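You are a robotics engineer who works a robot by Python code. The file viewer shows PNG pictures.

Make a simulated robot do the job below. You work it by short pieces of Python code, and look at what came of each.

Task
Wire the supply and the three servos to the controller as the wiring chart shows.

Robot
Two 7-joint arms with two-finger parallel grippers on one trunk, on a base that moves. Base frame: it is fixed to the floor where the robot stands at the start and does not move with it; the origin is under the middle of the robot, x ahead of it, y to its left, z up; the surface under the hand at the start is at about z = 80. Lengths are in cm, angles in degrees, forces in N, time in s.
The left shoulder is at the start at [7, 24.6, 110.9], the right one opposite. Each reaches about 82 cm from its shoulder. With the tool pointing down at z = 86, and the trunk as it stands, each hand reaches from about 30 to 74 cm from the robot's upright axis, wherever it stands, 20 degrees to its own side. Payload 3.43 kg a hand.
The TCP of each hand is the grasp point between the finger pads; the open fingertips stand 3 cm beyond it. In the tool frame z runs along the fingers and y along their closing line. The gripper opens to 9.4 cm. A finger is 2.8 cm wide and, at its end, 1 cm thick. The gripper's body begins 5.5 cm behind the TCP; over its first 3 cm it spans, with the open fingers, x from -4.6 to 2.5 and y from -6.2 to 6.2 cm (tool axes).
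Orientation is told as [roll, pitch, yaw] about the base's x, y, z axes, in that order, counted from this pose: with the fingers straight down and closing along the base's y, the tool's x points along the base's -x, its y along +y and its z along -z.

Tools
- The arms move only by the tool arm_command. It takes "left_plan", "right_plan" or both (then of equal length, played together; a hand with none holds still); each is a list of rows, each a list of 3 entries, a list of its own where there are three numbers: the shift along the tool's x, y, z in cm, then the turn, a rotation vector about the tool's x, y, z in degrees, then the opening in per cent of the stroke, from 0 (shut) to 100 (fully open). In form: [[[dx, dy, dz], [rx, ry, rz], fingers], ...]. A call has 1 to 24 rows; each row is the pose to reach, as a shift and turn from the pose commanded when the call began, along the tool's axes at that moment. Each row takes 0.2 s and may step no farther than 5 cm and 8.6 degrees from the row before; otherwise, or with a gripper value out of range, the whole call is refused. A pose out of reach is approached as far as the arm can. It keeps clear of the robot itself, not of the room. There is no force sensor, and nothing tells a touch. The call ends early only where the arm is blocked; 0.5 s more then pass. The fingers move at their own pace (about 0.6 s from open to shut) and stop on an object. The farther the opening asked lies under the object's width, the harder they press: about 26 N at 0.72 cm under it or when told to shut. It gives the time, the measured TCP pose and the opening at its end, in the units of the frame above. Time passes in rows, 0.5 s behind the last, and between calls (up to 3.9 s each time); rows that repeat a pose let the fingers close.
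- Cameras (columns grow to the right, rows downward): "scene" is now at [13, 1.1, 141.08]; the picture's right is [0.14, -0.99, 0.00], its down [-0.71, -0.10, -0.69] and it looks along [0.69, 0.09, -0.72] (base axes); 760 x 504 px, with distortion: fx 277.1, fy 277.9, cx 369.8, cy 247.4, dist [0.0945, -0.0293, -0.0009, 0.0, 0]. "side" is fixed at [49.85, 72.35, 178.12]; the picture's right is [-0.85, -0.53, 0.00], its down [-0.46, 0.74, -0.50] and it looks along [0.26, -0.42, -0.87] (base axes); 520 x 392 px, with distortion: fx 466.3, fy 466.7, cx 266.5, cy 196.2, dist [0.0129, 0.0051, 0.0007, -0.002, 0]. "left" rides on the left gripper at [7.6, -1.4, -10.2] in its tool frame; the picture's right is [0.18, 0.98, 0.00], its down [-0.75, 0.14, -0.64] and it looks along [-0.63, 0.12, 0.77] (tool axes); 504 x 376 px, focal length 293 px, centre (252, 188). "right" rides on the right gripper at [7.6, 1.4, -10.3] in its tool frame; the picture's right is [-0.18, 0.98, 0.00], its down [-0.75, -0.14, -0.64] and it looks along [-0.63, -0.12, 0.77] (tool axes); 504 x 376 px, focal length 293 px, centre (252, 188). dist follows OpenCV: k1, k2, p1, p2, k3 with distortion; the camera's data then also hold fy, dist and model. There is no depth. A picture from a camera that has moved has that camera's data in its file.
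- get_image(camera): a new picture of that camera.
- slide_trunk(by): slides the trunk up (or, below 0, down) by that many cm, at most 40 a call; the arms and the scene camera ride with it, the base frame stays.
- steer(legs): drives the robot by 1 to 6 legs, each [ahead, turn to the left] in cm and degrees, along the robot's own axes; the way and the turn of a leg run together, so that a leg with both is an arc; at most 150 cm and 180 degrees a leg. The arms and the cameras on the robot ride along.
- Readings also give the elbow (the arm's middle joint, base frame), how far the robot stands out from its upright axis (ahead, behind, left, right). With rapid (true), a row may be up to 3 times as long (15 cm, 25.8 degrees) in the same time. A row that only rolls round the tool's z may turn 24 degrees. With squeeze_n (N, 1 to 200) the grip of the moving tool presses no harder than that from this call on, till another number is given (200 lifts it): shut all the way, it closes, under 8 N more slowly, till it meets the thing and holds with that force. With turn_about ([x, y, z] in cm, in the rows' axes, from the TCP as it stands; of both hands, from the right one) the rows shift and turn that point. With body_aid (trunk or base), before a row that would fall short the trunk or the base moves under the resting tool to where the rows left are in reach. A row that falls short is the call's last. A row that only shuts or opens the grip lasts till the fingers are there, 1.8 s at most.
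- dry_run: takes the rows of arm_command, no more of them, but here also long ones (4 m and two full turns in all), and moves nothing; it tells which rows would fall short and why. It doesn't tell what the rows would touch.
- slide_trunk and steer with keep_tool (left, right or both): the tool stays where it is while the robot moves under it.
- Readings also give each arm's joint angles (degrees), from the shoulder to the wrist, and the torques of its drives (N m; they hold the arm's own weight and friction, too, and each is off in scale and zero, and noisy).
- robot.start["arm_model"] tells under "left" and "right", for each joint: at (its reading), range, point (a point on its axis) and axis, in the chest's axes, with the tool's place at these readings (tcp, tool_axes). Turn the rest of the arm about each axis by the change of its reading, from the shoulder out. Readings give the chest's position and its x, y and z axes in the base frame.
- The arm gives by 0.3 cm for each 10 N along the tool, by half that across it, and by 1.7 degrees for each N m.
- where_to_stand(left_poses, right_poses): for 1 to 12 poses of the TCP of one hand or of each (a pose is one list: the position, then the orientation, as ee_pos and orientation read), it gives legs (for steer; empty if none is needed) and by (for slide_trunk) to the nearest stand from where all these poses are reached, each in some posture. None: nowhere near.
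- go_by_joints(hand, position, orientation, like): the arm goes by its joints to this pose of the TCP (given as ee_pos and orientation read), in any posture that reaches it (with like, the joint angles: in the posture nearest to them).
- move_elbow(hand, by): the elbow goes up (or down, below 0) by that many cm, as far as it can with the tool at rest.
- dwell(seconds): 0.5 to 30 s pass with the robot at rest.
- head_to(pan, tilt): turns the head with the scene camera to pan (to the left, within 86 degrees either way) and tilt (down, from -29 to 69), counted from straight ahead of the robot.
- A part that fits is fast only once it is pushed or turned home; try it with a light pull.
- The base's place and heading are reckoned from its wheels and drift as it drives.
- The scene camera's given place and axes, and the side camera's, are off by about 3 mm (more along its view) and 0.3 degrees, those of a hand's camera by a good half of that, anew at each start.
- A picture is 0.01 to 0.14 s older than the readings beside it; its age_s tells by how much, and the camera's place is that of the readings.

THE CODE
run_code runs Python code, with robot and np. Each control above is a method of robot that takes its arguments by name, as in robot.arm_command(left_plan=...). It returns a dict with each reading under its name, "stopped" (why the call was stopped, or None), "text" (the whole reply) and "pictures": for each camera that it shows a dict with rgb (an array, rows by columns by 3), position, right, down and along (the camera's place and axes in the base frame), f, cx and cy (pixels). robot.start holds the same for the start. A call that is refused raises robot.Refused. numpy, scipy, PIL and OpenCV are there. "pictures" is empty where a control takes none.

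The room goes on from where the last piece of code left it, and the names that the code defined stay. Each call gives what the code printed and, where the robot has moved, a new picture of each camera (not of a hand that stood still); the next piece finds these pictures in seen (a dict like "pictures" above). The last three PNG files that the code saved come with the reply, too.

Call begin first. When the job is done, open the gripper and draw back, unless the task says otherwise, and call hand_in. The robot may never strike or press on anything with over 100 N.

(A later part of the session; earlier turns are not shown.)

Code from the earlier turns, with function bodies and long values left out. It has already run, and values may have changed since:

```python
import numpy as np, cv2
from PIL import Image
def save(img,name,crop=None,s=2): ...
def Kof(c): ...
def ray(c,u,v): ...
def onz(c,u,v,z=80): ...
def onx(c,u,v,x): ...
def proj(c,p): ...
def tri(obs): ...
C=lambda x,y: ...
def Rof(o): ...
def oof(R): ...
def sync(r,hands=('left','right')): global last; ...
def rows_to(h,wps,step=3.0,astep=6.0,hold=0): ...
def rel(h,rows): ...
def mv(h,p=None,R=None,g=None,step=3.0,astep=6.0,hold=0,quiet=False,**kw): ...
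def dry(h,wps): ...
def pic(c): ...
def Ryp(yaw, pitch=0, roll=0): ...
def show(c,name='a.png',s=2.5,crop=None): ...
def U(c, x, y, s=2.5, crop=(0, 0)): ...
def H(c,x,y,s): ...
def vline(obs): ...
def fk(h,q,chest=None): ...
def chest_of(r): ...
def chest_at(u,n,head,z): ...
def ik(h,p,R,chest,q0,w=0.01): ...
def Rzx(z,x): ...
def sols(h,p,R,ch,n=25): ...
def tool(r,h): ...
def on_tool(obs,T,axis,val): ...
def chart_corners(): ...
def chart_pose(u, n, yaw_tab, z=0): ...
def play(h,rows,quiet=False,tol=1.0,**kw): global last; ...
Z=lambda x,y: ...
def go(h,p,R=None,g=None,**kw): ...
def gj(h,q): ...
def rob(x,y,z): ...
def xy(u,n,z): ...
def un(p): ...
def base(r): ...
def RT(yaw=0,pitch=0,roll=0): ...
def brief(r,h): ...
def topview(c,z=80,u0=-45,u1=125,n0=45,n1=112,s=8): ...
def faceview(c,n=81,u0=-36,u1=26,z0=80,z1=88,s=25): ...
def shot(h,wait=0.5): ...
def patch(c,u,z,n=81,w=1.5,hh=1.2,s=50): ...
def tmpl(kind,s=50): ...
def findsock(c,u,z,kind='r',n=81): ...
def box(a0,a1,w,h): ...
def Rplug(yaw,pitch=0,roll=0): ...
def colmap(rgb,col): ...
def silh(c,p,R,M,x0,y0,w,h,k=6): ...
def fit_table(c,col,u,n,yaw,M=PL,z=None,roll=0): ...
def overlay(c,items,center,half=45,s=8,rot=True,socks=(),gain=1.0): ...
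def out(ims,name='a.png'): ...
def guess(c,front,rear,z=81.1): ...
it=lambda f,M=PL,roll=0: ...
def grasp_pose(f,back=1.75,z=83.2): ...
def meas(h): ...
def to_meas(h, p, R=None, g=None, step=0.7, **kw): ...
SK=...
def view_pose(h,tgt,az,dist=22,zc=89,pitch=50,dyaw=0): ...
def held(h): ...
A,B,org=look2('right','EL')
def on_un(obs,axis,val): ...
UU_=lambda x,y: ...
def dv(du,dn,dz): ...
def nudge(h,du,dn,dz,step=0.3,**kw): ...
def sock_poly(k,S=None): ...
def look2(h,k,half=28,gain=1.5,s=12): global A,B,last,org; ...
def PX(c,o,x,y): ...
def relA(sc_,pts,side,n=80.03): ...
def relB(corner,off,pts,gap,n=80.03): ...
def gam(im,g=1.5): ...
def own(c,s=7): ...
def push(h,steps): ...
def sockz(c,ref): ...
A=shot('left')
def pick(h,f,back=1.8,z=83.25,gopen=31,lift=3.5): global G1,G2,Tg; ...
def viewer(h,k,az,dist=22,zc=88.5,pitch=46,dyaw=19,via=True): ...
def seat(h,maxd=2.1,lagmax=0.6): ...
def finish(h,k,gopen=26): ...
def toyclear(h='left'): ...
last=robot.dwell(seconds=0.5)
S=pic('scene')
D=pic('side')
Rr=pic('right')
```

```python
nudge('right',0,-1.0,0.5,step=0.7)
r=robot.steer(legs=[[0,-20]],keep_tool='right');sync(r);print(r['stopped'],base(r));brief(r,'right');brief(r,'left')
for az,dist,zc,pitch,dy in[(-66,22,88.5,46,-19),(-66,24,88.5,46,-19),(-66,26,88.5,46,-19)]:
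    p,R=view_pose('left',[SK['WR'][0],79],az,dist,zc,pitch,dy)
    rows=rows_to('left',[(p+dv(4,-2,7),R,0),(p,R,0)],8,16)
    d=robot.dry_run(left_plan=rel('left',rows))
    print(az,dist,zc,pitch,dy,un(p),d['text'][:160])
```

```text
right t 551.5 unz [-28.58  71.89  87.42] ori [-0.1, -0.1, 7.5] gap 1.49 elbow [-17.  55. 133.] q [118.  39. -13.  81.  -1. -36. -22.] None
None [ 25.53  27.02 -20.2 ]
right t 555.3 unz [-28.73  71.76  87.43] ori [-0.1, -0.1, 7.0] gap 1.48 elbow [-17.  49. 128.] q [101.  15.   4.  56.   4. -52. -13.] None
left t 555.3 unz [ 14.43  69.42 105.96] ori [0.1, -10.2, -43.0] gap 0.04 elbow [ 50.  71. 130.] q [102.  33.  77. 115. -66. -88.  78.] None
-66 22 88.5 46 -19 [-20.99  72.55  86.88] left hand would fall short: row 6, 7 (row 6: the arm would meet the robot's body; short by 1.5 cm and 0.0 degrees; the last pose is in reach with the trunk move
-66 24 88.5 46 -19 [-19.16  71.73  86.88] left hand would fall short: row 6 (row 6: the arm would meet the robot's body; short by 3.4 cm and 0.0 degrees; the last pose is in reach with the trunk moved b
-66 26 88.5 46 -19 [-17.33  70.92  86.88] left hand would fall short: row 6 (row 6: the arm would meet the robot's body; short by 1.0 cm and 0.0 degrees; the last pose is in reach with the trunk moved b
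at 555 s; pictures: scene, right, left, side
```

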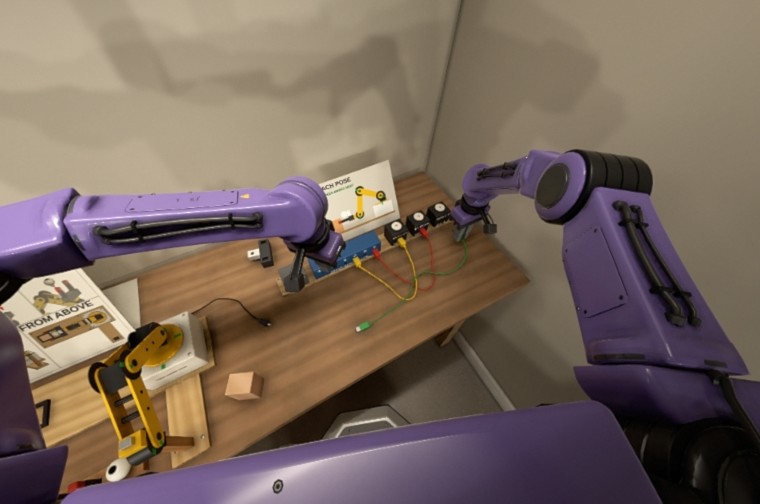

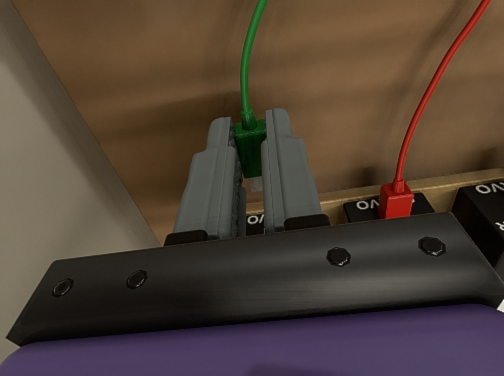

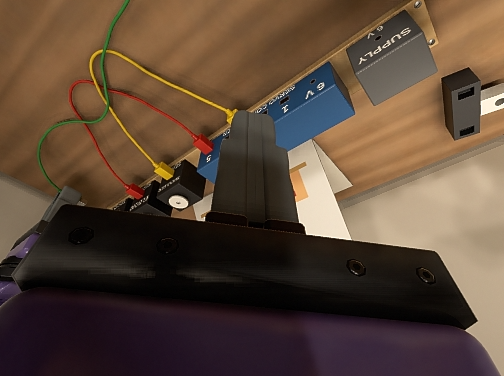

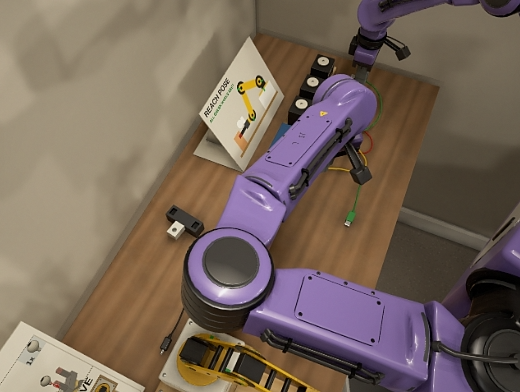

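```python
for az,dist,zc,pitch,dy in[(-66,24,88.5,46,-19),(-66,26,88.5,46,-19),(-66,28,88.5,46,-19),(-66,25,89,50,-19)]:
    p,R=view_pose('left',[SK['WR'][0],79],az,dist,zc,pitch,dy)
    rows=rows_to('left',[(p+dv(4,-2,7),R,0),(p,R,0)],3,6)[-24:]
    d=robot.dry_run(left_plan=rel('left',rows))
    print(az,dist,zc,pitch,dy,un(p),len(rows),d['text'][:600])
```

```text
-66 24 88.5 46 -19 [-19.16  71.73  86.88] 14 left hand would fall short: row 13, 14 (row 13: the arm would meet the robot's body; short by 0.5 cm and 0.0 degrees; the last pose is in reach with the trunk moved by -10.0 cm; with body_aid the robot looks for a place from which the rows are in reach)
-66 26 88.5 46 -19 [-17.33  70.92  86.88] 14 left hand would fall short: row 14 (row 14: the arm would meet the robot's body; short by 0.9 cm and 0.0 degrees; the last pose is in reach with the trunk moved by -15.0 cm; with body_aid the robot looks for a place from which the rows are in reach)
-66 28 88.5 46 -19 [-15.51  70.11  86.88] 13 every row is in reach
-66 25 89 50 -19 [-18.33  71.33  88.27] 14 left hand would fall short: row 14 (row 14: the arm would meet the robot's body; short by 1.0 cm and 0.0 degrees; the last pose is in reach with the trunk moved by -15.0 cm; with body_aid the robot looks for a place from which the rows are in reach)
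at 555 s; pictures: scene, side
```

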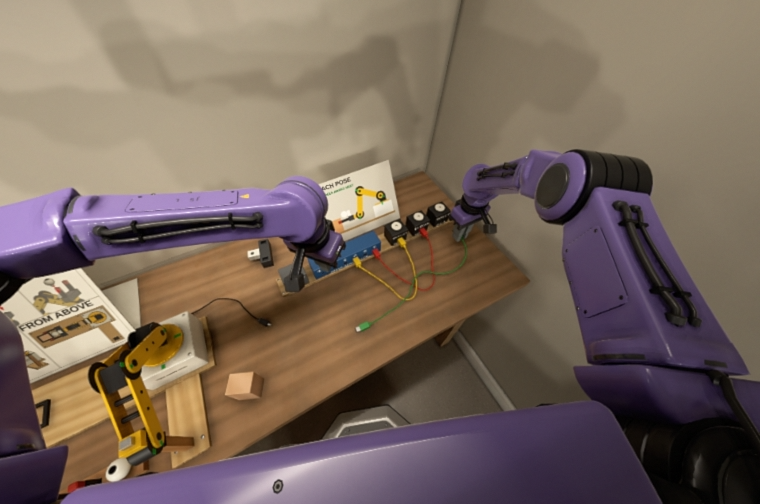

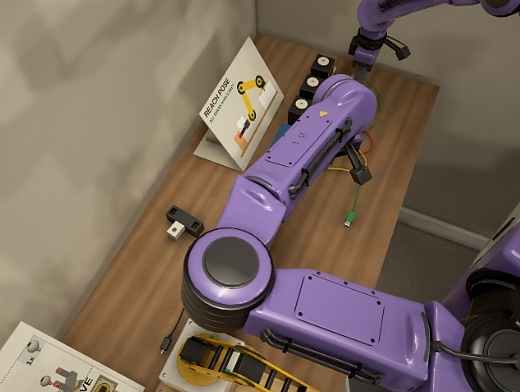

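```python
viewer('left','WR',-66,dist=28)
print(toyclear())
to_meas('right',xy(-28.5,75.8,86.0),RT(0,0),step=1.0)
look2('right','WR',half=28)
show(A,'b.png',2)
```

```text
left t 557.8 unz [-11.69  68.12  93.99] ori [0.4, -46.0, -77.7] gap 0.04 elbow [ 34.  67. 116.] q [  73.    0.   80.   72. -110.  -36.   29.] None
left t 559.5 unz [-15.45  70.06  86.86] ori [0.2, -46.0, -77.8] gap 0.04 elbow [ 28.  61. 113.] q [ 62. -15.  81.  40. -92. -28.  -4.] None
17.0
right t 561.0 unz [-28.52  75.86  85.97] ori [0.0, 0.0, 7.2] gap 1.48 elbow [-15.  50. 122.] q [ 88.  12.   8.  33.   8. -65.  -9.] None
TCP [-28.54  75.84  85.97] [0.0, 0.1, 7.6] tip (model) [-28.47  78.73  83.3 ] gap 1.48 tq [21.56, 1.35, 0.04, -6.94, -0.11, 0.05, 0.29]
at 561 s; pictures: scene, right, left, side, a.png, b.png
```

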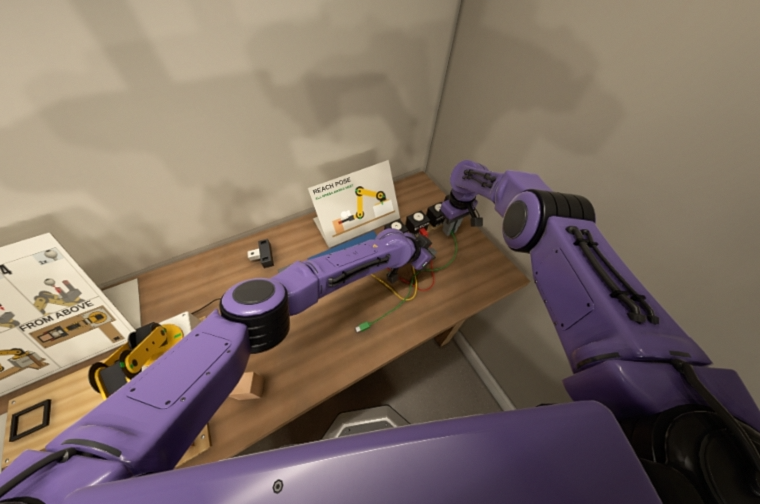

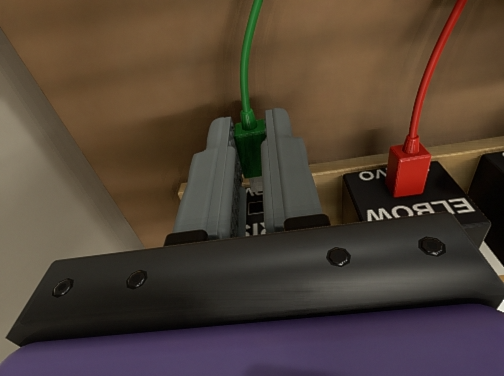

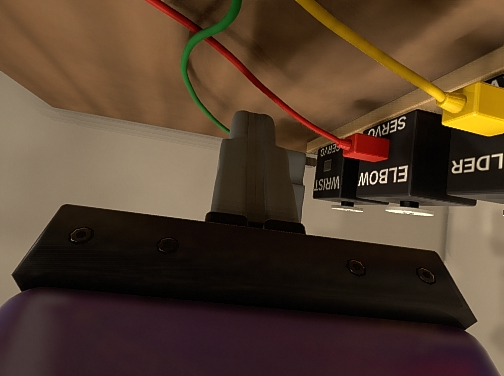

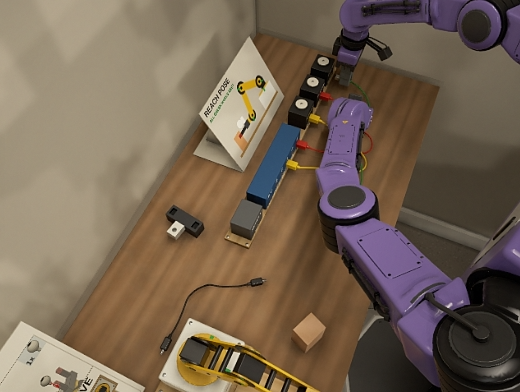

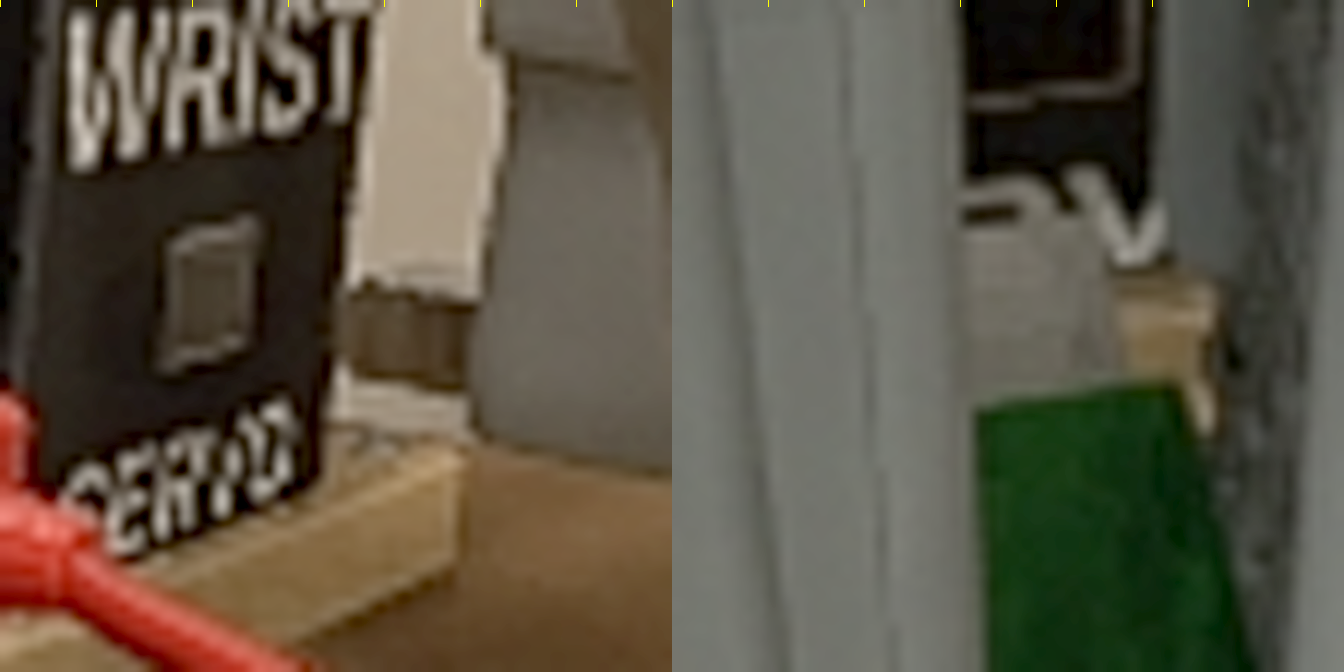

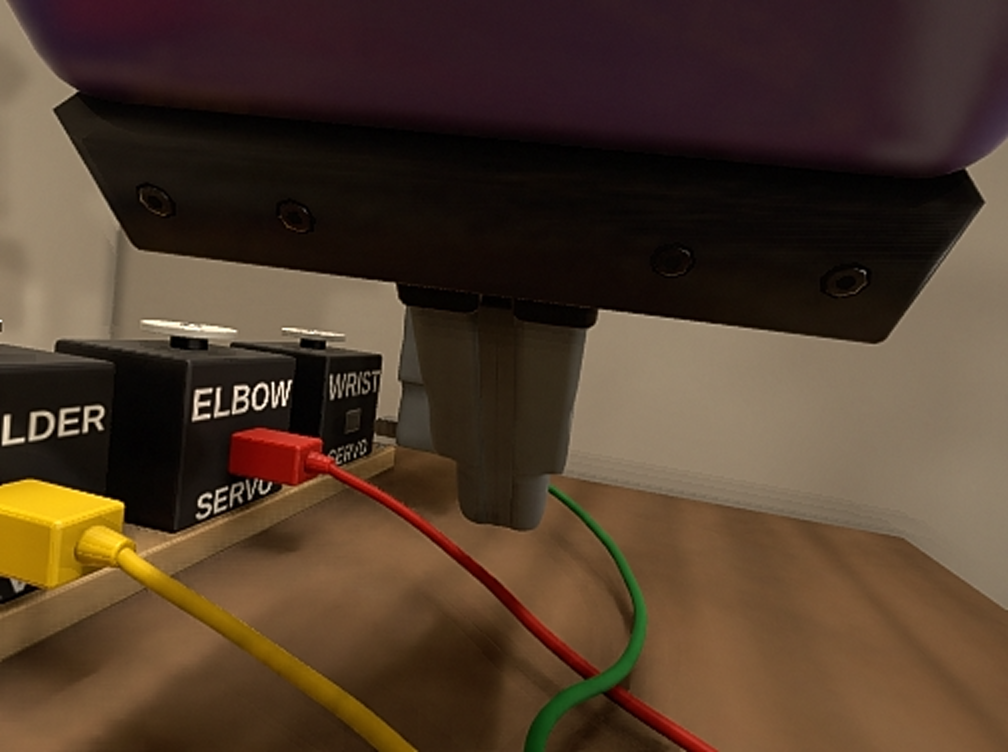

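```python
relA((208,296),[(345,332),(470,350)],0.59)
print(on_un(PX(A,org[0],208,296),1,80.03))
relB((1135,88),(-0.68,-0.49),[((1098,203),0),((1178,385),1.2)],1.3)
nudge('right',0,0.75,0,step=0.3)
look2('right','WR',half=28)
```

```text
A (345, 332) [ 0.59 -1.46  0.02]
A (470, 350) [ 0.59 -2.5   0.05]
[-29.12  80.03  83.27]
socket by B [-28.78  80.03  83.52]
B (1098, 203) [-0.25 -1.3   0.19]
B (1178, 385) [-0.38 -2.5   0.29]
right t 562.4 unz [-28.5   76.52  86.  ] ori [0.0, 0.1, 7.6] gap 1.48 elbow [-15.  50. 120.] q [ 84.  11.   9.  26.  10. -69.  -8.] None
TCP [-28.49  76.53  86.  ] [0.0, 0.1, 7.6] tip (model) [-28.42  79.42  83.33] gap 1.48 tq [21.33, 0.03, -0.85, -6.86, -0.07, -0.06, 0.24]
at 563 s; pictures: scene, right, side, a.png
```

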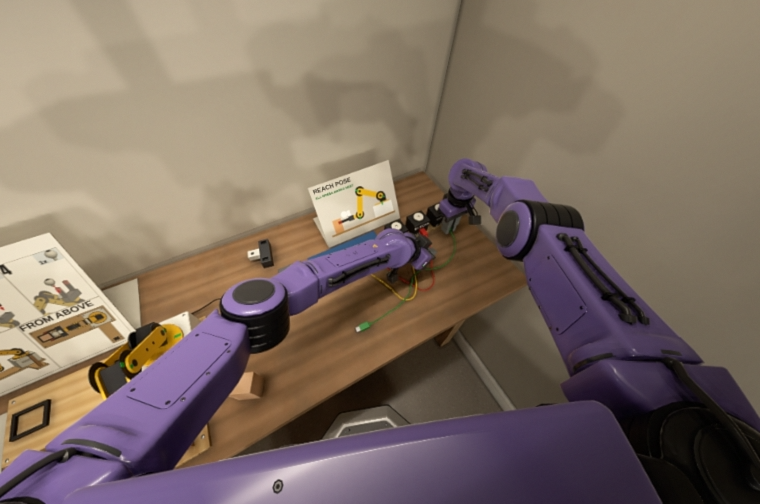

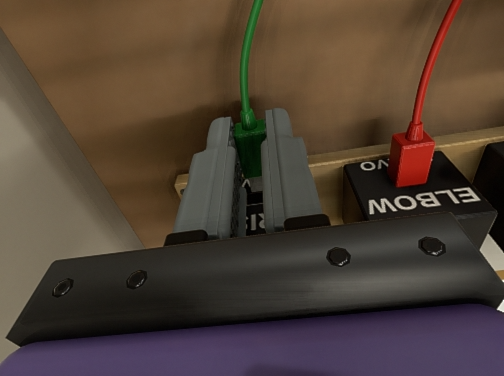

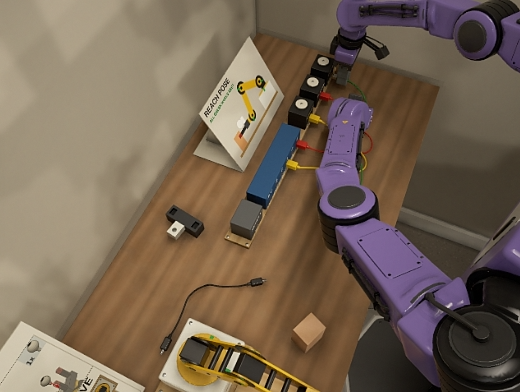

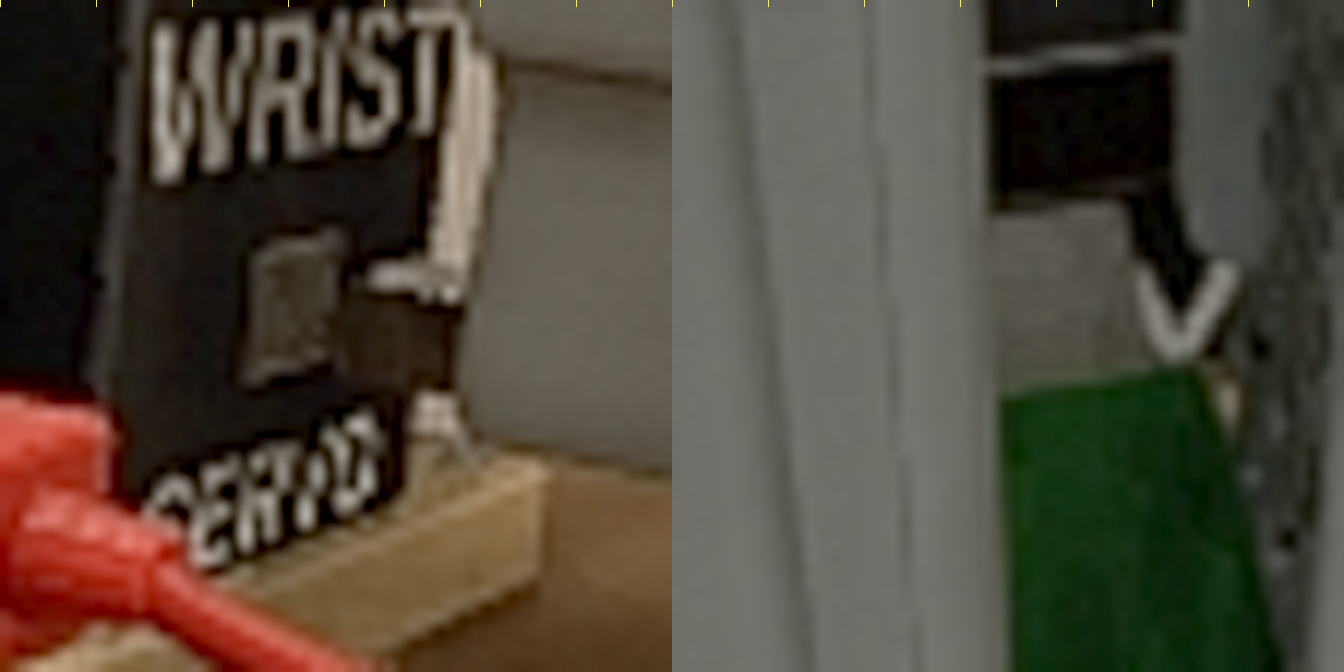

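```python
nudge('right',0,-1.5,0,step=0.5)
nudge('left',0,0,1.5,step=1)
r=robot.slide_trunk(by=-7,keep_tool='both');sync(r);print(r['stopped'],r['chest position']);brief(r,'right');brief(r,'left');print(toyclear())
viewer('left','WR',-66,dist=26,via=False)
to_meas('right',xy(-28.85,76.0,85.98),RT(0,0),step=0.5)
to_meas('right',xy(-28.85,76.55,85.98),RT(0,0),step=0.3)
look2('right','WR',half=28)
```

```text
right t 564.1 unz [-28.59  75.06  85.96] ori [-0.1, 0.0, 7.6] gap 1.48 elbow [-15.  50. 123.] q [ 90.  12.   7.  38.   7. -62. -10.] None
left t 565.0 unz [-15.54  70.29  88.33] ori [0.2, -46.1, -77.8] gap 0.04 elbow [ 29.  62. 114.] q [ 65. -14.  80.  44. -93. -28.   1.] None
None [22.53, 27.67, 118.82]
right t 566.7 unz [-28.55  75.14  86.13] ori [0.0, 0.1, 7.6] gap 1.48 elbow [-16.  49. 123.] q [104.  13.   5.  50.   6. -63.  -9.] None
left t 566.7 unz [-15.53  70.28  88.36] ori [0.2, -46.1, -77.8] gap 0.04 elbow [ 30.  65. 110.] q [ 73.  -8.  82.  57. -97. -36.  14.] None
12.7
left t 567.6 unz [-17.36  70.72  86.9 ] ori [-0.2, -46.1, -77.6] gap 0.04 elbow [ 28.  62. 109.] q [ 70. -15.  84.  44. -91. -35.   3.] None
right t 568.5 unz [-28.87  75.92  85.89] ori [0.0, 0.0, 7.0] gap 1.48 elbow [-15.  50. 121.] q [101.  13.   6.  45.   8. -66.  -8.] None
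right t 570.2 unz [-28.89  76.44  85.89] ori [0.0, 0.1, 7.4] gap 1.48 elbow [-15.  50. 121.] q [100.  12.   7.  42.   8. -68.  -7.] None
TCP [-28.9   76.44  85.91] [0.0, 0.1, 7.4] tip (model) [-28.84  79.34  83.24] gap 1.48 tq [21.65, -0.26, 0.21, -7.08, -0.21, 0.06, 0.24]
at 571 s; pictures: scene, right, left, side, a.png
```

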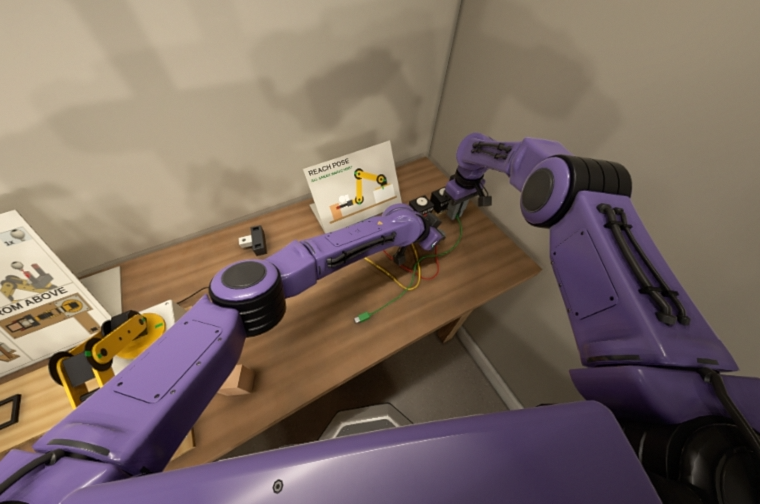

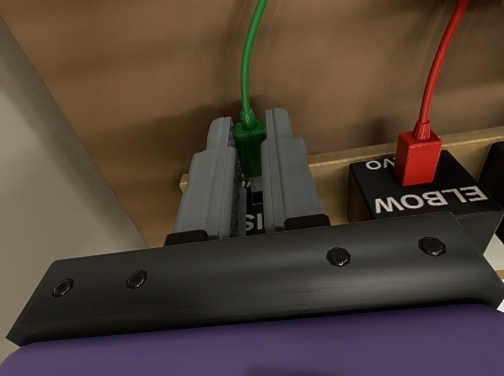

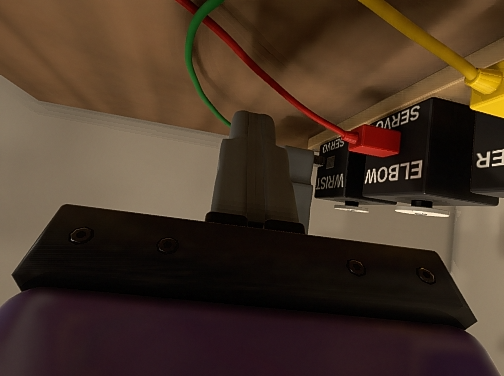

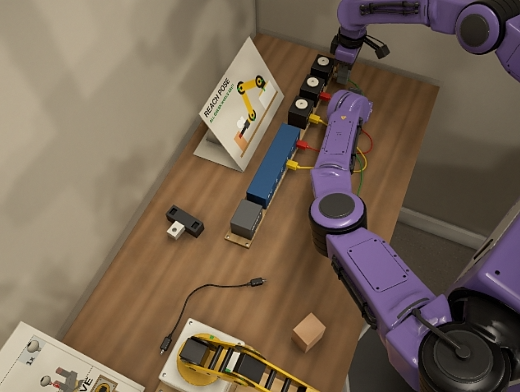

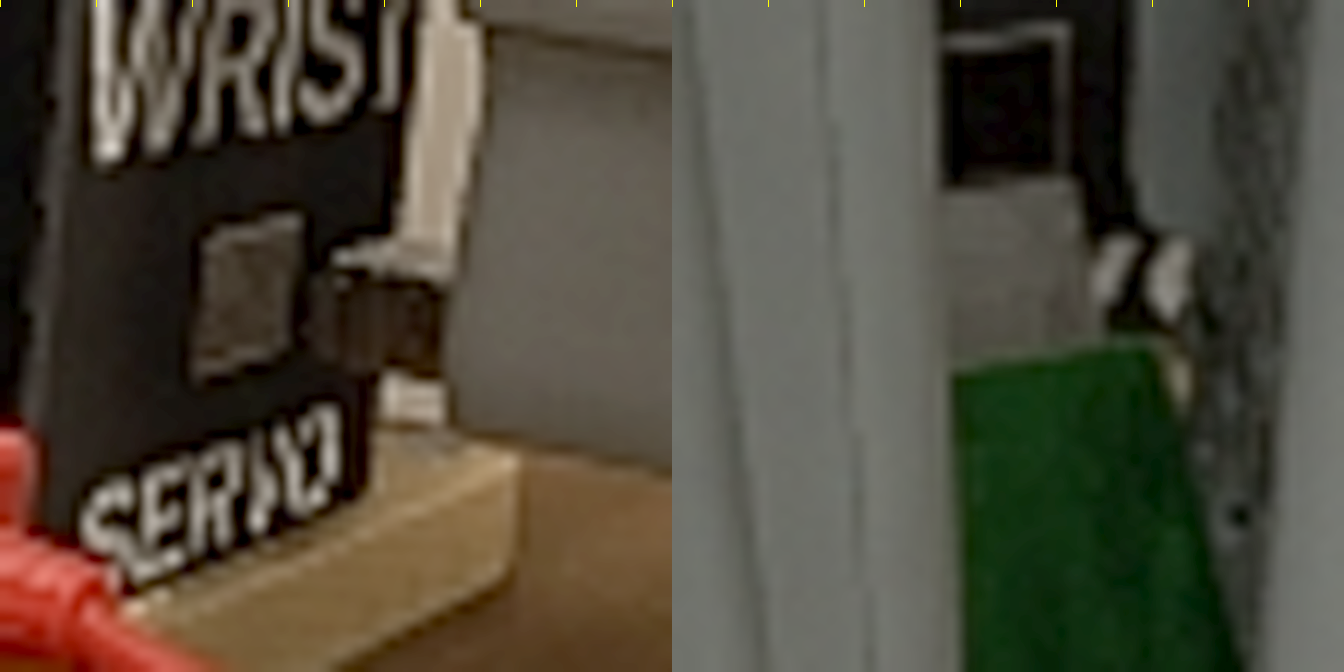

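```python
relA((250,296),[(312,315),(440,330)],0.59)
relB((1064,30),(-0.68,0.49),[((1076,178),0),((1150,343),1.2)],0.72)
```

```text
A (312, 315) [ 0.59 -0.79  0.07]
A (440, 330) [ 0.59 -1.78  0.13]
socket by B [-28.69  80.03  83.63]
B (1076, 178) [-0.6  -0.72  0.26]
B (1150, 343) [-0.71 -1.92  0.5 ]
at 571 s; pictures: none, as the robot has not moved
```

```python
push('right',[0.5,0.5])
look2('right','WR',half=28)
```

```text
cmd [-28.8   77.13  86.08] meas [-28.75  76.91  86.04] [0.0, 0.1, 7.4] tq [21.2, -0.19, -0.09, -7.05, 0.06, 0.1, 0.34] 1.48
cmd [-28.8   77.63  86.08] meas [-28.89  77.44  85.93] [0.0, 0.1, 7.4] tq [21.95, 0.04, 0.02, -7.61, -0.05, 0.12, 0.22] 1.48
TCP [-28.89  77.44  85.93] [0.0, 0.1, 7.4] tip (model) [-28.83  80.34  83.26] gap 1.48 tq [22.77, -0.34, 0.38, -7.23, -0.01, 0.06, 0.18]
at 574 s; pictures: scene, right, side, a.png
```

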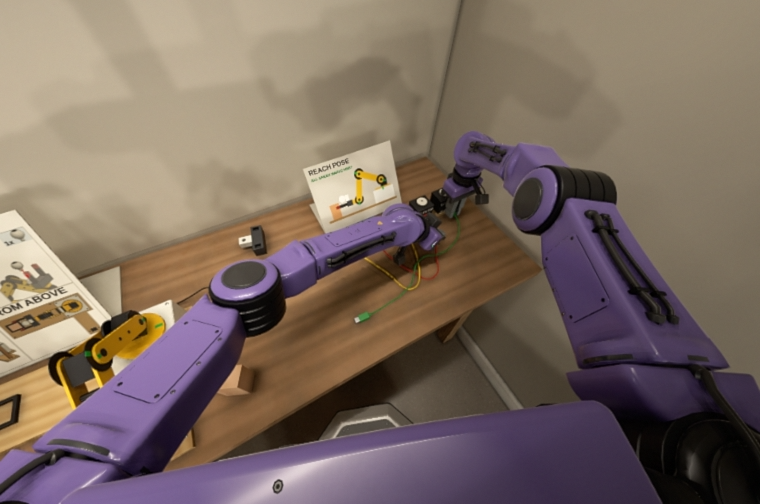

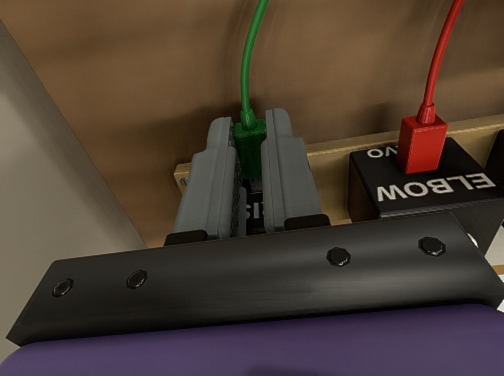

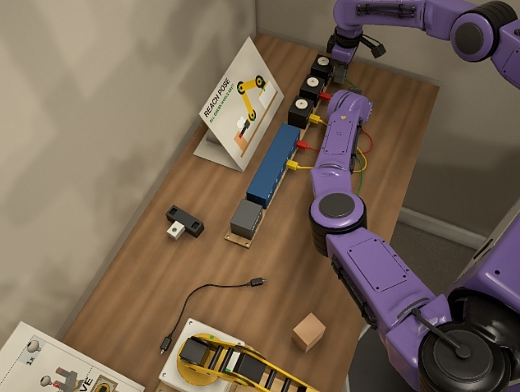

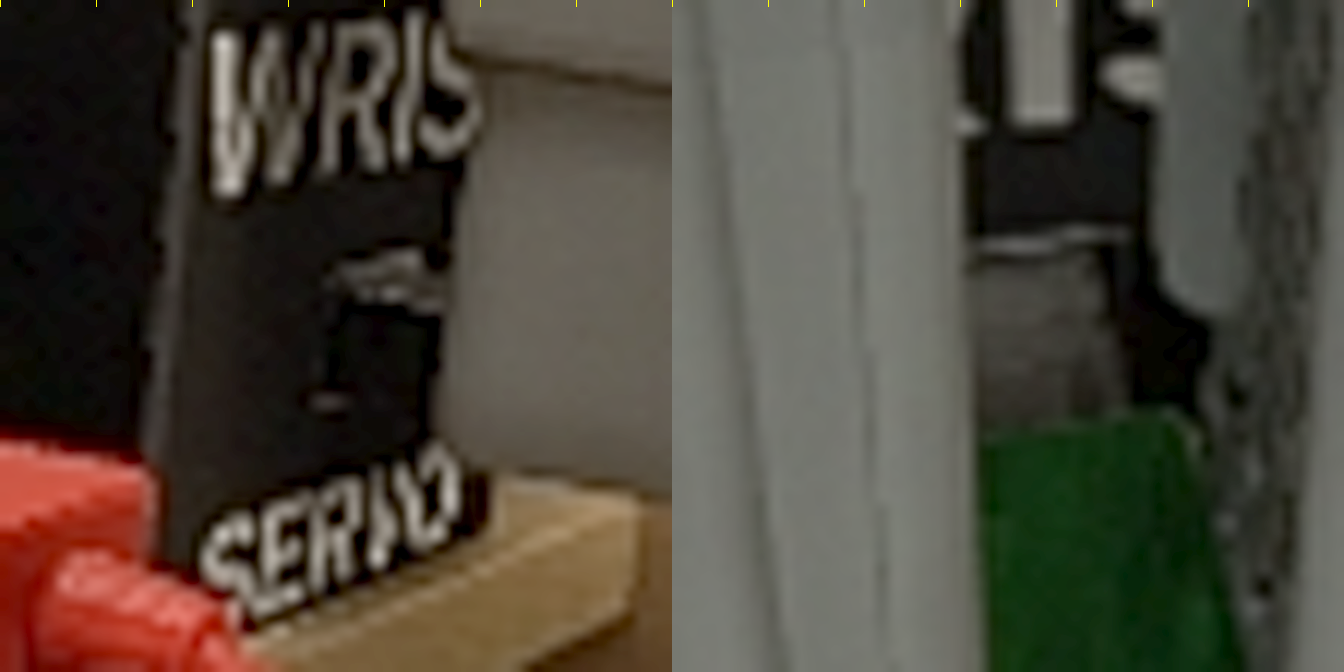

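```python
seat('right',lagmax=0.7)
look2('right','WR',half=28);brief(last,'right')
```

```text
cmd [-28.8   77.93  86.08] meas [-28.93  77.6   85.84] [0.0, 0.3, 7.6] tq [23.82, -0.72, 0.28, -9.13, 0.12, 0.49, 0.35] 1.48
cmd [-28.8   78.23  86.08] meas [-28.89  77.89  86.02] [0.0, 0.3, 7.6] tq [23.76, -0.76, 0.92, -7.93, 0.2, 0.6, 0.29] 1.48
cmd [-28.8   78.53  86.08] meas [-28.79  78.03  85.93] [0.0, 0.7, 7.5] tq [25.05, -1.95, 1.2, -10.37, 0.48, 1.33, 0.32] 1.48
cmd [-28.8   78.83  86.08] meas [-28.86  78.45  86.01] [0.0, 0.6, 7.5] tq [24.08, -2.42, 0.91, -9.45, 0.76, 1.72, 0.37] 1.48
cmd [-28.8   79.13  86.08] meas [-28.84  78.51  85.99] [-0.1, 0.8, 7.5] tq [25.46, -2.33, 1.06, -10.54, 0.85, 1.75, 0.26] 1.48
cmd [-28.8   79.43  86.08] meas [-28.84  78.52  86.  ] [-0.1, 0.7, 7.6] tq [26.29, -3.18, 2.29, -10.06, 1.18, 2.66, 0.35] 1.48
TCP [-28.84  78.52  86.  ] [-0.1, 0.7, 7.6] tip (model) [-28.77  81.39  83.3 ] gap 1.48 tq [25.96, -3.28, 1.15, -10.83, 1.2, 2.8, 0.22]
right t 579.5 unz [-28.84  78.52  86.  ] ori [-0.1, 0.7, 7.6] gap 1.48 elbow [-14.  50. 113.] q [ 85.   9.  11.  15.  14. -84.  -2.] None
at 580 s; pictures: scene, right, side, a.png
```

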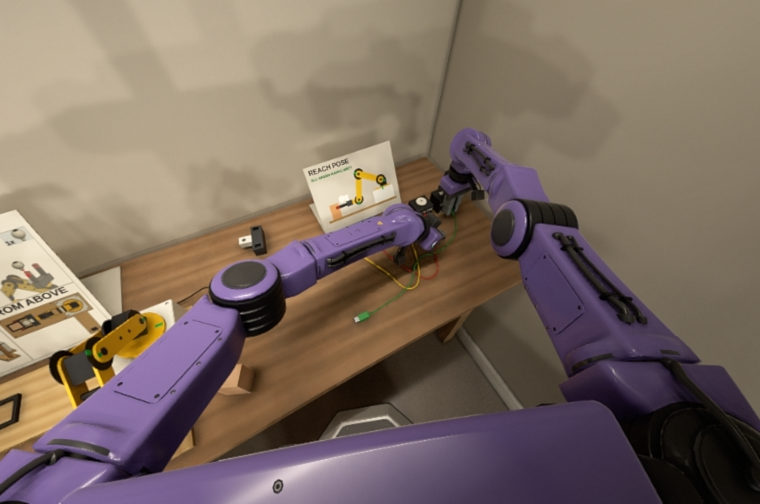

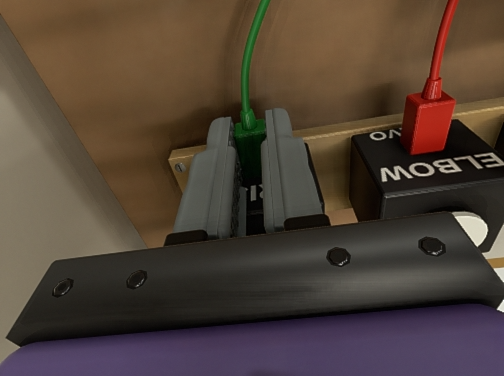

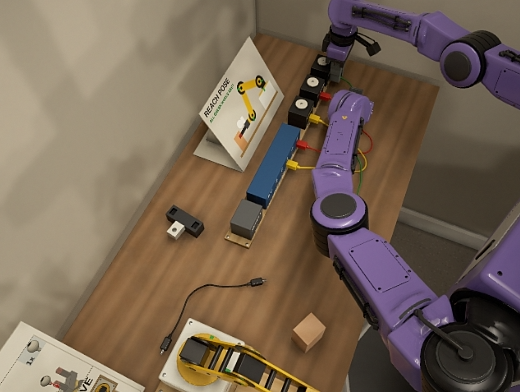

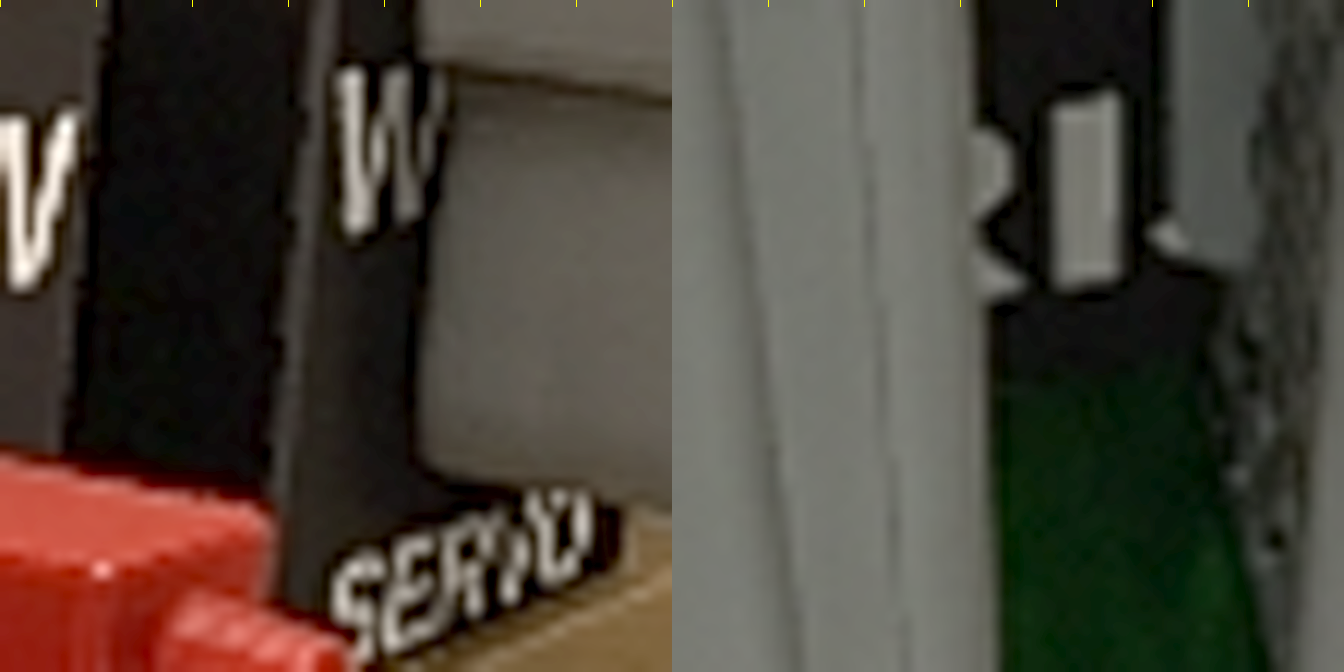

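```python
finish('right','WR',gopen=28)
```

```text
cmd [-28.8   78.2   86.08] meas [-28.79  78.31  85.93] [-0.1, -0.2, 7.6] tq [20.76, 2.31, -1.4, -6.76, -0.53, -1.49, 0.3] 1.48
cmd [-28.8   79.1   86.08] meas [-28.79  78.62  85.92] [-0.1, 0.7, 7.5] tq [24.2, -2.87, 1.11, -8.76, 0.81, 1.53, 0.26] 1.48
cmd [-28.8   78.45  86.08] meas [-28.79  78.6   85.89] [-0.1, 0.0, 7.6] tq [21.28, 1.8, -0.51, -6.04, -0.31, -0.9, 0.19] 1.48
right t 588.8 unz [-28.91  77.27  92.09] ori [-0.1, -0.1, 7.5] gap 2.58 elbow [-15.  50. 124.] q [108.  12.   6.  46.  10. -73.  -5.] None
at 589 s; pictures: scene, right, side, a.png
```

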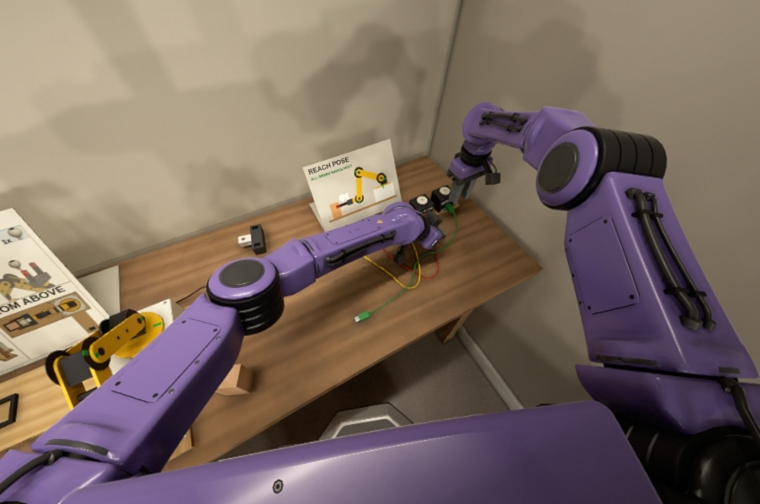

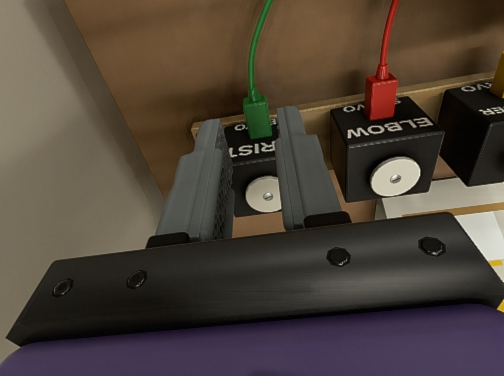

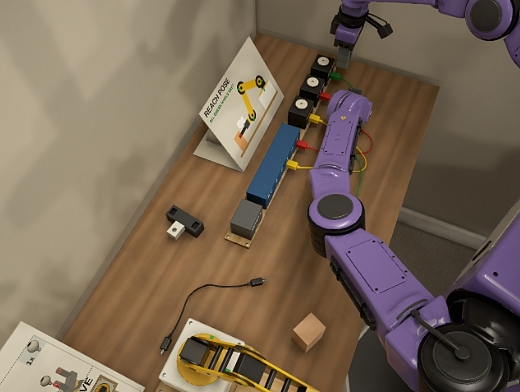

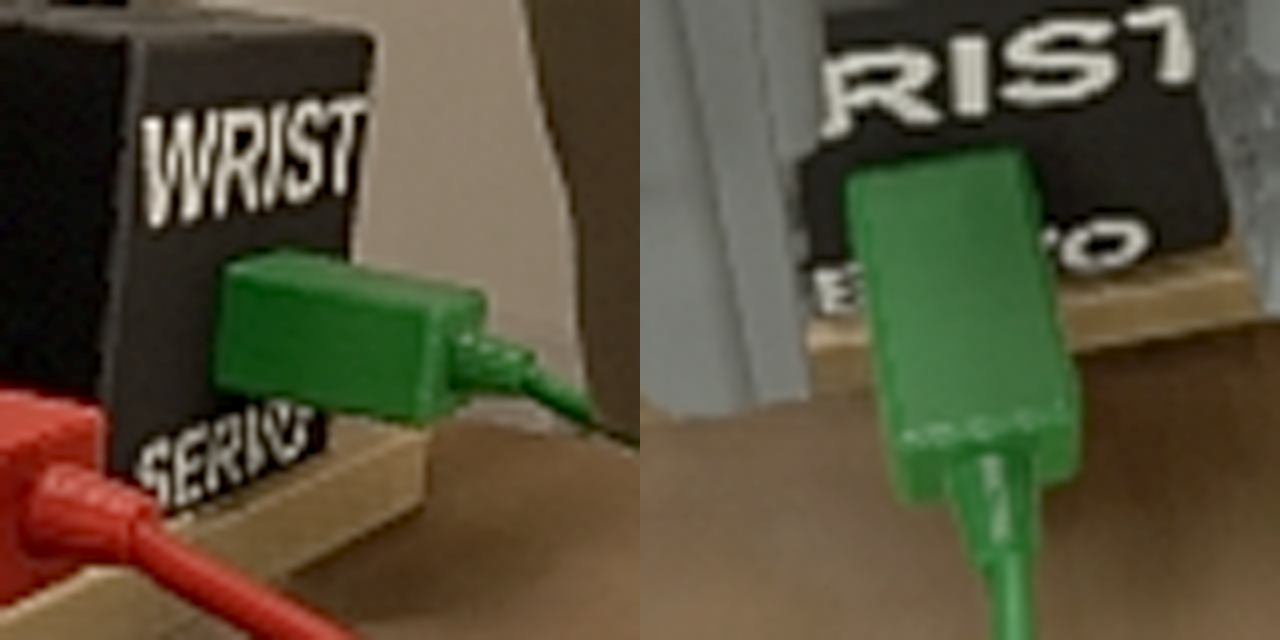

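```python
go('left',xy(-12,69,96),view_pose('left',[SK['WR'][0],79],-66,26,88.5,46,-19)[1],0)
go('left',xy(24,72,100),RT(-50,20),0)
print(toyclear())
go('right',xy(-26,72,97),RT(0,0),31)
S=pic('scene');D=pic('side')
t1=topview(S,80.6,u0=-40,u1=45,n0=50,n1=90,s=14);t2=topview(D,80.6,u0=-40,u1=45,n0=50,n1=90,s=14)
Image.fromarray(np.vstack([t1,t2])).save('a.png')
```

```text
left t 590.6 unz [-12.08  69.05  96.  ] ori [0.0, -46.2, -77.6] gap 0.04 elbow [ 35.  69. 115.] q [ 83.   2.  82.  77. -98. -42.  30.] None
left t 593.7 unz [ 23.94  71.9  100.01] ori [-0.1, -19.9, -42.5] gap 0.04 elbow [ 62.  66. 122.] q [106.  59.  73. 132. -78. -80.  69.] None
10.3
right t 594.9 unz [-26.04  71.72  96.84] ori [0.0, 0.0, 7.5] gap 2.89 elbow [-15.  46. 133.] q [128.  13.   2.  75.   5. -62.  -6.] None
at 595 s; pictures: scene, right, left, side, a.png
```

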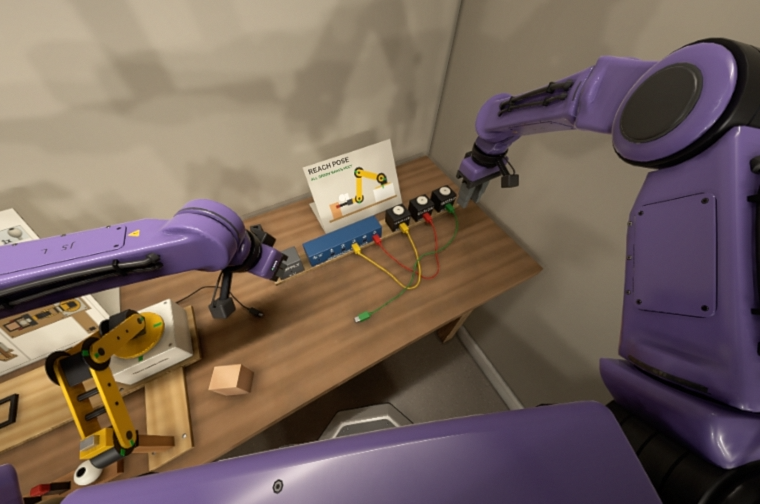

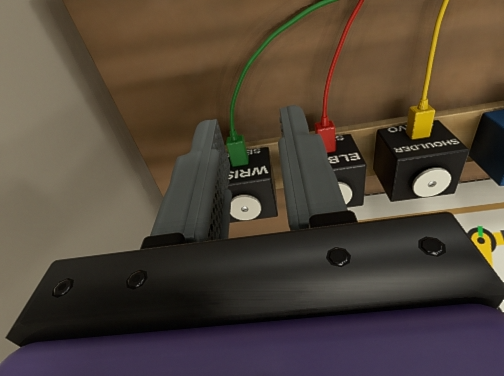

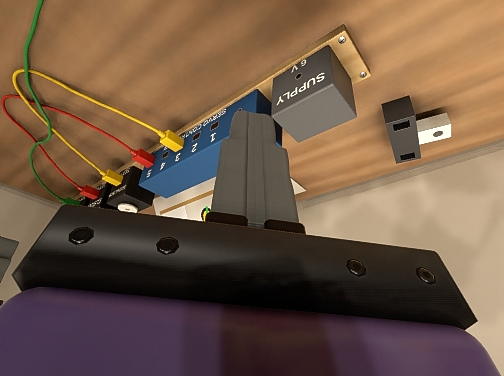

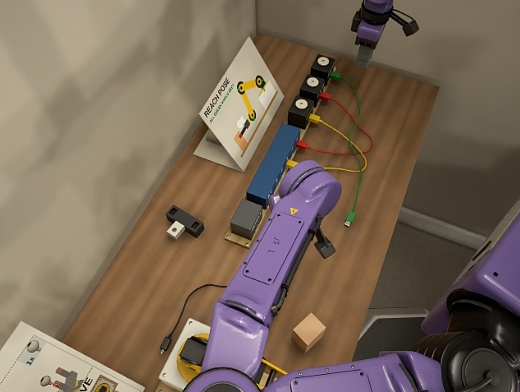

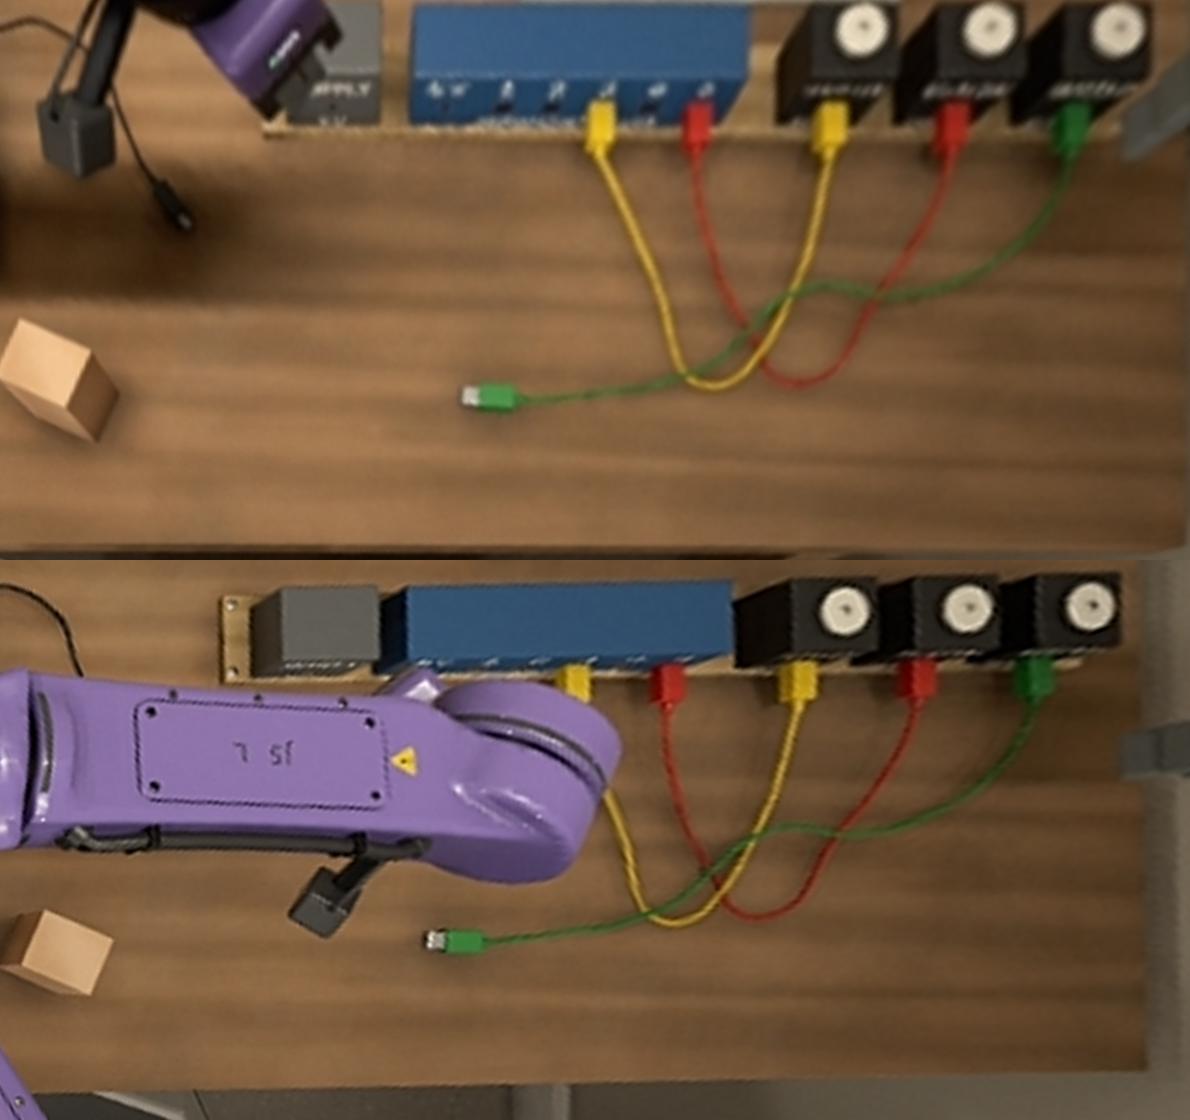

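```python
go('left',xy(33,73,104),RT(-40,15),0);print(toyclear())
p,R=grasp_pose([10.9,61.6,80.6,88],1.6,89)
go('right',xy(-5,66,95),RT(45,0),31)
go('right',p,R,31)
G1p=shot('right');show(G1p,'a.png',5,(190,130,320,260))
```

```text
left t 596.3 unz [ 33.05  73.06 103.96] ori [-0.3, -14.9, -32.8] gap 0.04 elbow [ 69.  60. 122.] q [117.  75.  71. 136. -62. -94.  68.] None
11.8
right t 598.4 unz [-4.92 65.91 94.84] ori [-0.2, -0.3, 52.3] gap 2.89 elbow [ -8.  44. 139.] q [141.   4.  18. 110. -13. -42. -23.] None
right t 600.6 unz [ 9.55 61.51 88.88] ori [-0.1, 0.3, 95.0] gap 2.89 elbow [ -1.  48. 137.] q [135. -11.  32. 114. -29. -31. -36.] None
at 601 s; pictures: scene, right, left, side, a.png
```

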